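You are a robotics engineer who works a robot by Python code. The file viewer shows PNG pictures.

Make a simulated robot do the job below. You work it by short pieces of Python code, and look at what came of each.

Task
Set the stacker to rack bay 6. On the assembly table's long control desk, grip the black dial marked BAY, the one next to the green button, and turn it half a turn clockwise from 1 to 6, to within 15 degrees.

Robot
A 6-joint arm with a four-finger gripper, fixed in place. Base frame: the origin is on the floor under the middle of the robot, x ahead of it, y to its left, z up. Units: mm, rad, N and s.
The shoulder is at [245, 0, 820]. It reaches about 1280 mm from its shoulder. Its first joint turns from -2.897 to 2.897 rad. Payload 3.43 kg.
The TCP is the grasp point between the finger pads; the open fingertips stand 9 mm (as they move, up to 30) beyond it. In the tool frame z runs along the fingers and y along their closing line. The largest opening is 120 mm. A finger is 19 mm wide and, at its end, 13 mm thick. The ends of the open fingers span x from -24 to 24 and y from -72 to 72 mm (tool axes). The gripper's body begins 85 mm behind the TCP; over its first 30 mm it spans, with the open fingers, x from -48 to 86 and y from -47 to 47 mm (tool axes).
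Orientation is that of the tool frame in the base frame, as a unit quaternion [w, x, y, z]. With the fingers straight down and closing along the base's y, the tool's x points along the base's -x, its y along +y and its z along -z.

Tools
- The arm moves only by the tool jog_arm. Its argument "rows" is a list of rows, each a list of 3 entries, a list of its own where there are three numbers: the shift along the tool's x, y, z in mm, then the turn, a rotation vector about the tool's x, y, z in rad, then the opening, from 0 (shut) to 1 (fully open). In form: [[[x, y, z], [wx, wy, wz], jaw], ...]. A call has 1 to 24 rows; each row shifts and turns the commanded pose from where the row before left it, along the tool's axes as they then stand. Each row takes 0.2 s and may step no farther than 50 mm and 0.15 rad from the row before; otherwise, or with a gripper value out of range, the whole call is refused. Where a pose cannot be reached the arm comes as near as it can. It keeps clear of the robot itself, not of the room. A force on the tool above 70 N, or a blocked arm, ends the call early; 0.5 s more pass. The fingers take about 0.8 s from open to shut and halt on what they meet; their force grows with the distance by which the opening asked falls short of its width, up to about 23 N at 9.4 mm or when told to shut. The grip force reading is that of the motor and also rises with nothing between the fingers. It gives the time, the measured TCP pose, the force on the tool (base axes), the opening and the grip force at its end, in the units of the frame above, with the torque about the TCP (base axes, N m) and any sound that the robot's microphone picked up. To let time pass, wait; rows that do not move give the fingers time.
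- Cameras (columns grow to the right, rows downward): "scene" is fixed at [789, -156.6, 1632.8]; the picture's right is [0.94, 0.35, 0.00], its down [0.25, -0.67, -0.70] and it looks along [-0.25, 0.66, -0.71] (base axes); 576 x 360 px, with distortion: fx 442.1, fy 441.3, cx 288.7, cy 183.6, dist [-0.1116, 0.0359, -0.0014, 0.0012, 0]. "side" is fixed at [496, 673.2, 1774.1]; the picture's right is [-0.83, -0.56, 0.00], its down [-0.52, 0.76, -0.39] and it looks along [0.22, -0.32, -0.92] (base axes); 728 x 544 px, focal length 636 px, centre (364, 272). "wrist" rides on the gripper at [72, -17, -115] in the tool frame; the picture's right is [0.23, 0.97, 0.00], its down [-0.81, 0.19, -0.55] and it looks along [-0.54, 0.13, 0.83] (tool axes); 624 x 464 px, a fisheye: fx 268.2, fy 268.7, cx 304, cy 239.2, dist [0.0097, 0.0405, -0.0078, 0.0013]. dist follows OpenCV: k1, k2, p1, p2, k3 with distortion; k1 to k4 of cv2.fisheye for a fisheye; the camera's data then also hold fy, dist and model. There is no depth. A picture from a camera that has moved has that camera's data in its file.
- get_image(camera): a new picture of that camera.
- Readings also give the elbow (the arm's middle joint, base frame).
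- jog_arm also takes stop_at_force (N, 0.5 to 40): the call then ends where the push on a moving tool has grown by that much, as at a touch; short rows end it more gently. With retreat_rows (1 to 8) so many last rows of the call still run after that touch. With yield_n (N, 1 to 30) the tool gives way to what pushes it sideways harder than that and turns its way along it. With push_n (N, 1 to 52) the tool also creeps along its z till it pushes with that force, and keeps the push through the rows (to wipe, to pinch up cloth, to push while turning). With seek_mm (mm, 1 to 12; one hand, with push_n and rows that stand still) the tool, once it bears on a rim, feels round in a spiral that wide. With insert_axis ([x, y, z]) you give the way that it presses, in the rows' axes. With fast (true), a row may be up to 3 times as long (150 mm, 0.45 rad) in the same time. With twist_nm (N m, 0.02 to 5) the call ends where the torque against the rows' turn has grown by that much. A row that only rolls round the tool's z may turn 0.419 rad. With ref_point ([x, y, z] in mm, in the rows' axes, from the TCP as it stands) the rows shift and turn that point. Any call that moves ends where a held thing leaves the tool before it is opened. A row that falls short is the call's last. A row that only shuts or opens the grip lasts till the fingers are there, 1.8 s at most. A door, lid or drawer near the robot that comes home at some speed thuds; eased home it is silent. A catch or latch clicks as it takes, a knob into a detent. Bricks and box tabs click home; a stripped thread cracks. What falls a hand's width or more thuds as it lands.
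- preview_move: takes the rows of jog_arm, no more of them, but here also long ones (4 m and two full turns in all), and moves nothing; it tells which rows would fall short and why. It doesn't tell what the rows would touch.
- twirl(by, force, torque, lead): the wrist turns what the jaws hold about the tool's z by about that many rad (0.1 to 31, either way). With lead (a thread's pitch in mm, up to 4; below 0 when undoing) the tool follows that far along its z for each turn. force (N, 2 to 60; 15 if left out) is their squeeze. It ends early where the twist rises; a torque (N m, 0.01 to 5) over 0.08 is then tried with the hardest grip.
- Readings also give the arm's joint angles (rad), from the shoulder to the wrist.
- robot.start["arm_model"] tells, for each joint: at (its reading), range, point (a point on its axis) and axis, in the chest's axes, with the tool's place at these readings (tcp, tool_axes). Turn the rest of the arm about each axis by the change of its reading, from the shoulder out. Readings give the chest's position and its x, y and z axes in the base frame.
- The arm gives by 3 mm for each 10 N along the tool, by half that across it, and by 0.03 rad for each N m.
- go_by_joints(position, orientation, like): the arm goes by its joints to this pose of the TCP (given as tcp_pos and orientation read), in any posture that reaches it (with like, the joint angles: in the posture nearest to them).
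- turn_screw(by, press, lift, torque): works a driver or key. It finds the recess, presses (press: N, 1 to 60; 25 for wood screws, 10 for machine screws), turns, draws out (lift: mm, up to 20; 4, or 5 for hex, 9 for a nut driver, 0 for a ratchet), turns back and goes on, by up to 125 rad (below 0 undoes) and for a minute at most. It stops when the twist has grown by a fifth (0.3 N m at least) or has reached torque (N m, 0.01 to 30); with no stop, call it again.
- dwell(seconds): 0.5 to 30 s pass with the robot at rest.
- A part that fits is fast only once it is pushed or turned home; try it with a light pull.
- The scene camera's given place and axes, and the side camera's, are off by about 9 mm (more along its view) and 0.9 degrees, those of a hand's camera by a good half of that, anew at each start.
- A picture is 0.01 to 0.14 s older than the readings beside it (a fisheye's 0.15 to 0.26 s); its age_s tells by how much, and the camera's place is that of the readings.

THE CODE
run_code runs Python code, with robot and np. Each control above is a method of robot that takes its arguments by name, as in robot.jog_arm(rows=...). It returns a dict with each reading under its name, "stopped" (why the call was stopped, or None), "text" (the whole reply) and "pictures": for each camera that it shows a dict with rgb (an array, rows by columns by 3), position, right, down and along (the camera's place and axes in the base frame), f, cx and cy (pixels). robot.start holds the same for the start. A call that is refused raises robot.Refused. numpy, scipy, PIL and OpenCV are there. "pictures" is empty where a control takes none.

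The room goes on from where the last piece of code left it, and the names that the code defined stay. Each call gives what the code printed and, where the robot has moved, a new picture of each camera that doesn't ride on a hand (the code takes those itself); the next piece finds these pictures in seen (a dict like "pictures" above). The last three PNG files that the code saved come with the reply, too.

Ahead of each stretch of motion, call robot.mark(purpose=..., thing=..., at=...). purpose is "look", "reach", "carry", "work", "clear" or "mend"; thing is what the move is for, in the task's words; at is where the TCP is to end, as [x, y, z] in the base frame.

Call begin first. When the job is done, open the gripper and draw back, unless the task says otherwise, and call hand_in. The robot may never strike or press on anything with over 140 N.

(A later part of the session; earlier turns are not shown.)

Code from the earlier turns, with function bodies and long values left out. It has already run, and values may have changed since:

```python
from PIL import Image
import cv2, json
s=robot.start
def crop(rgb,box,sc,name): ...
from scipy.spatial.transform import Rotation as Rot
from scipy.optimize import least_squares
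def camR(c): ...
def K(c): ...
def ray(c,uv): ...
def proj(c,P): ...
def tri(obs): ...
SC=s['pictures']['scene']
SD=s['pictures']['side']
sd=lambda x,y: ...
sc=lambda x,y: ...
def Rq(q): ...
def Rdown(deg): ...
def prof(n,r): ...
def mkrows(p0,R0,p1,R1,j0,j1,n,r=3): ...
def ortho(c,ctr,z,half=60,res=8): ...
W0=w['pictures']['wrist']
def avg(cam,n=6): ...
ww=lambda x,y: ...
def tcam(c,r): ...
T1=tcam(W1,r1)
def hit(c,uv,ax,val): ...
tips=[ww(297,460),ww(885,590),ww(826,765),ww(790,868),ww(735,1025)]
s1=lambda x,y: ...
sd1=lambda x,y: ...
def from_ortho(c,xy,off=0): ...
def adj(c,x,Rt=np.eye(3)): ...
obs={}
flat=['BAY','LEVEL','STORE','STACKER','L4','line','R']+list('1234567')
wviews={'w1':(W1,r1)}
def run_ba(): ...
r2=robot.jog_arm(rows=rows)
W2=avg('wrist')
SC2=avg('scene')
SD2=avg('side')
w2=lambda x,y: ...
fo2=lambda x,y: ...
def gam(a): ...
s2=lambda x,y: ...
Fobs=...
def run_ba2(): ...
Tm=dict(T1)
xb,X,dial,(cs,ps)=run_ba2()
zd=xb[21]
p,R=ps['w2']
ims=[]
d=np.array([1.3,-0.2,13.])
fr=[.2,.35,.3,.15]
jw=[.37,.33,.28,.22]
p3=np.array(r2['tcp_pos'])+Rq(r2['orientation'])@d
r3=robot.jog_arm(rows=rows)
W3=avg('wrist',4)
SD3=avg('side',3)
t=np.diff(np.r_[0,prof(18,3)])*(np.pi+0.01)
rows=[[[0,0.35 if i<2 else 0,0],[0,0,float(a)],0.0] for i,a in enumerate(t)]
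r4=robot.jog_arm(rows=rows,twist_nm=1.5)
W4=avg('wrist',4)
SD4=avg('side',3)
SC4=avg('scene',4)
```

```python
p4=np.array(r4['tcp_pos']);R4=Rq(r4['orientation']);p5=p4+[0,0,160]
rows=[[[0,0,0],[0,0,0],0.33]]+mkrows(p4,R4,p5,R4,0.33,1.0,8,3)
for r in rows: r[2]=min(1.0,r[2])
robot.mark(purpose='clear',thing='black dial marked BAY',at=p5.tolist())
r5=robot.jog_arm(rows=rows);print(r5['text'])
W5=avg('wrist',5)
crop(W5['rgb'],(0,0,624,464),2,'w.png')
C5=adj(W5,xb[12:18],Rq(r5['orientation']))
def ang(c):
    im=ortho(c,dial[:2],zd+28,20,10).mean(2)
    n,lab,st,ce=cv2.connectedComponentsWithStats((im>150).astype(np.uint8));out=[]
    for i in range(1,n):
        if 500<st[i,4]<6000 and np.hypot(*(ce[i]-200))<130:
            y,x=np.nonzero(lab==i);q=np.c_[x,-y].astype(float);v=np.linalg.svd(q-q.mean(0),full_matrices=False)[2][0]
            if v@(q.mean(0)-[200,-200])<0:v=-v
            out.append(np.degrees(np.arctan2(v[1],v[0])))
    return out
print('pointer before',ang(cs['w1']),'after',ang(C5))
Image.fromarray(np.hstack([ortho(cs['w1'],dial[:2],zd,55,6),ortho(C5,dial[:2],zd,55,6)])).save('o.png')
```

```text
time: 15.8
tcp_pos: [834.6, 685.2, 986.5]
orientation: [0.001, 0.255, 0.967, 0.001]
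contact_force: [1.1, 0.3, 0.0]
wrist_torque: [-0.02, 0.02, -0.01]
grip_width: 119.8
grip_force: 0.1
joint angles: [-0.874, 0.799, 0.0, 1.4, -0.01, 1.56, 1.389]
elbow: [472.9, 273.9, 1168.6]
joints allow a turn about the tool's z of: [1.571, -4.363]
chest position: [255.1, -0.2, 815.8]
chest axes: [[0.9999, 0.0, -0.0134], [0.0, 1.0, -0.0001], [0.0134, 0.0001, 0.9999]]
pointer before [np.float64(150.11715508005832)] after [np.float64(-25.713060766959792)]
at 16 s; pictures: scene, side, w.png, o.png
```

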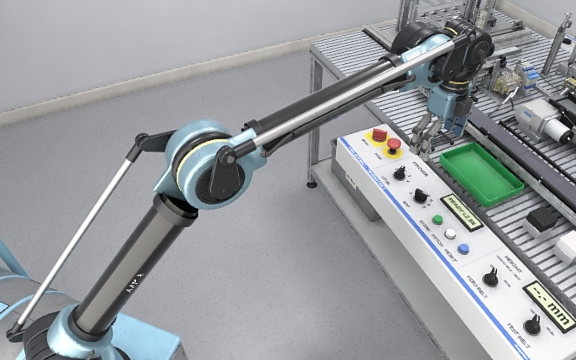

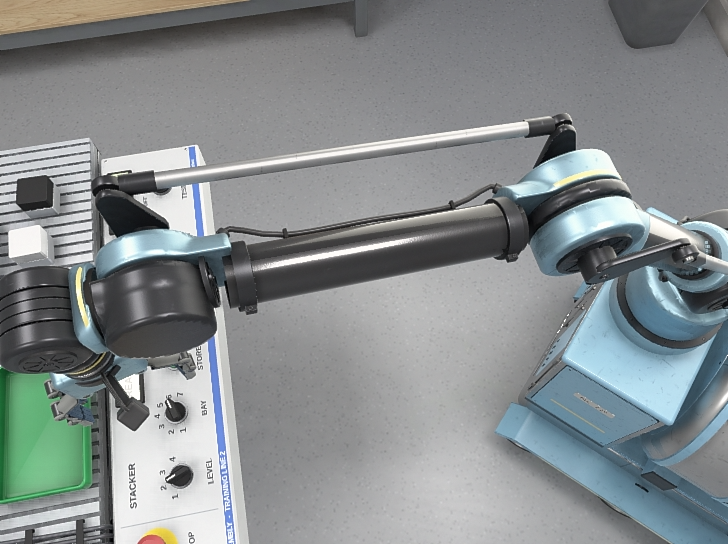

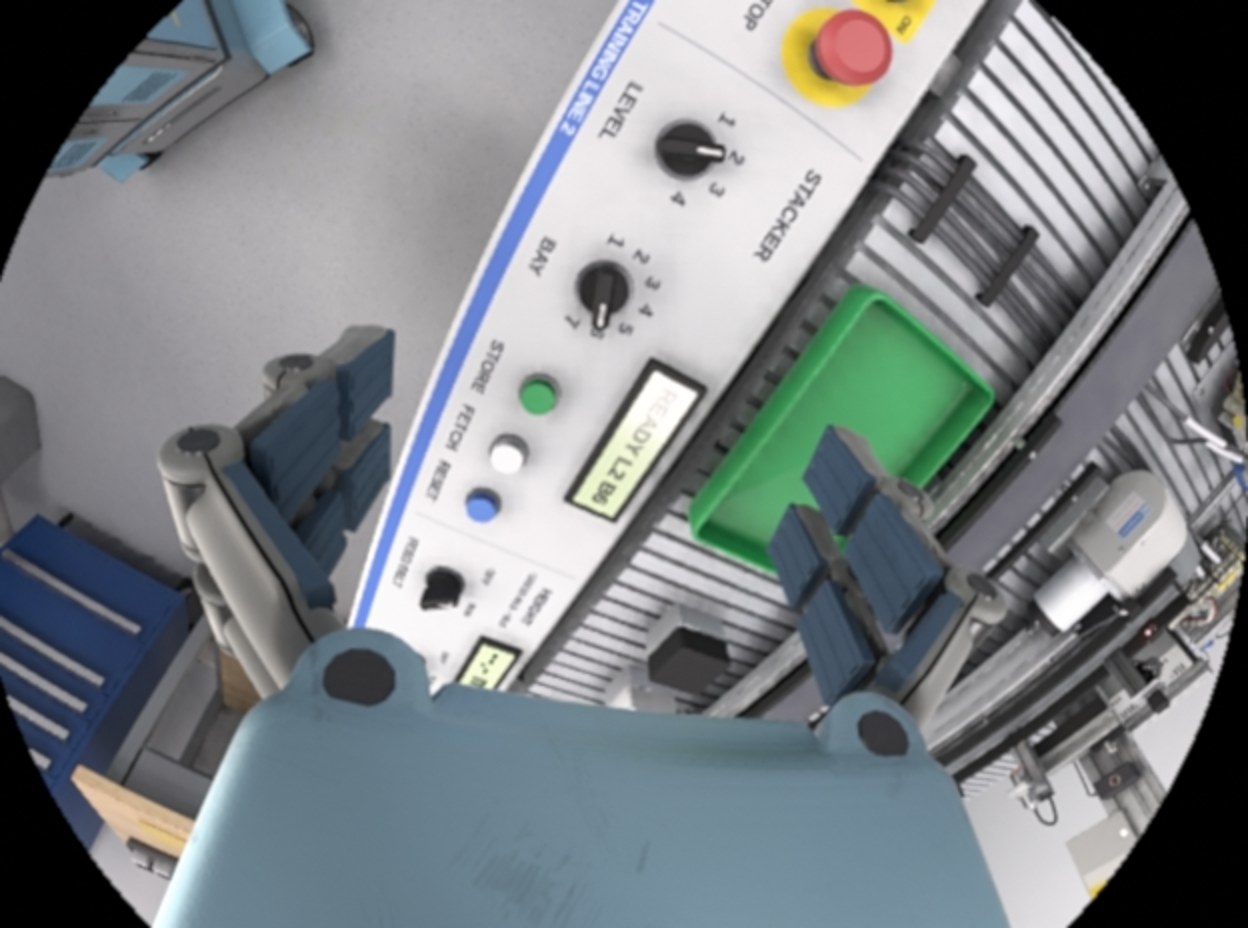

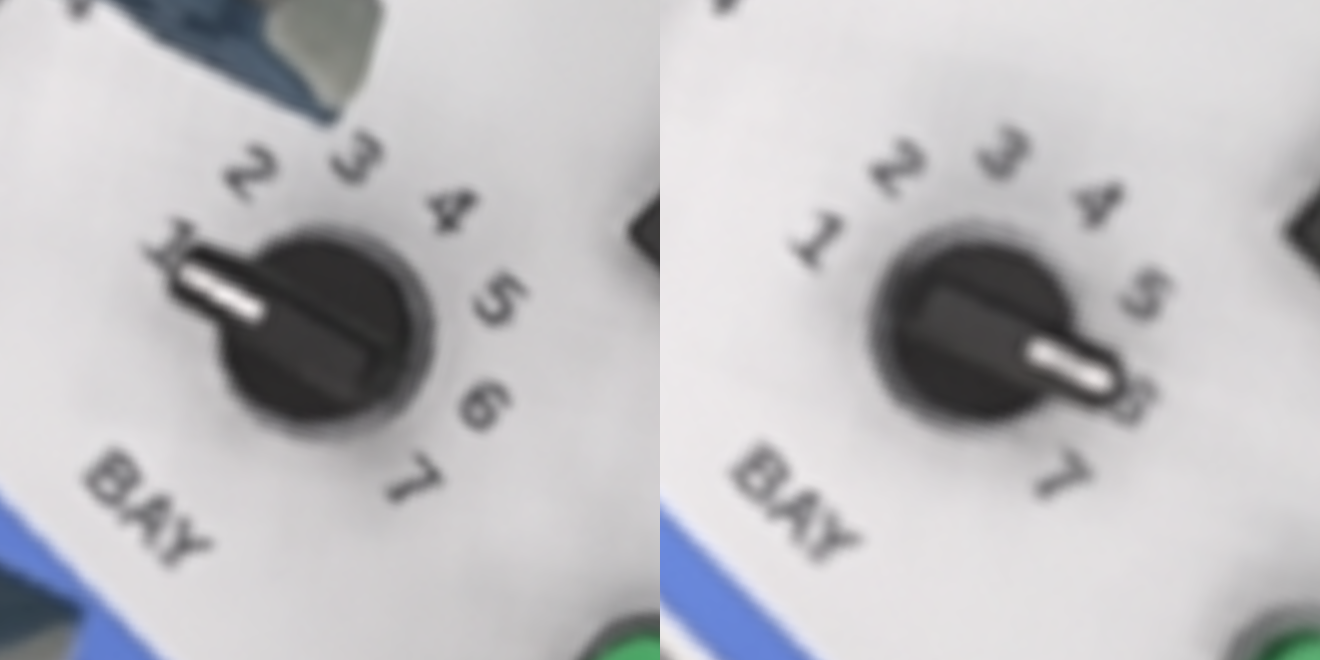

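Request:
hand_in()

```text
Handed in.
```

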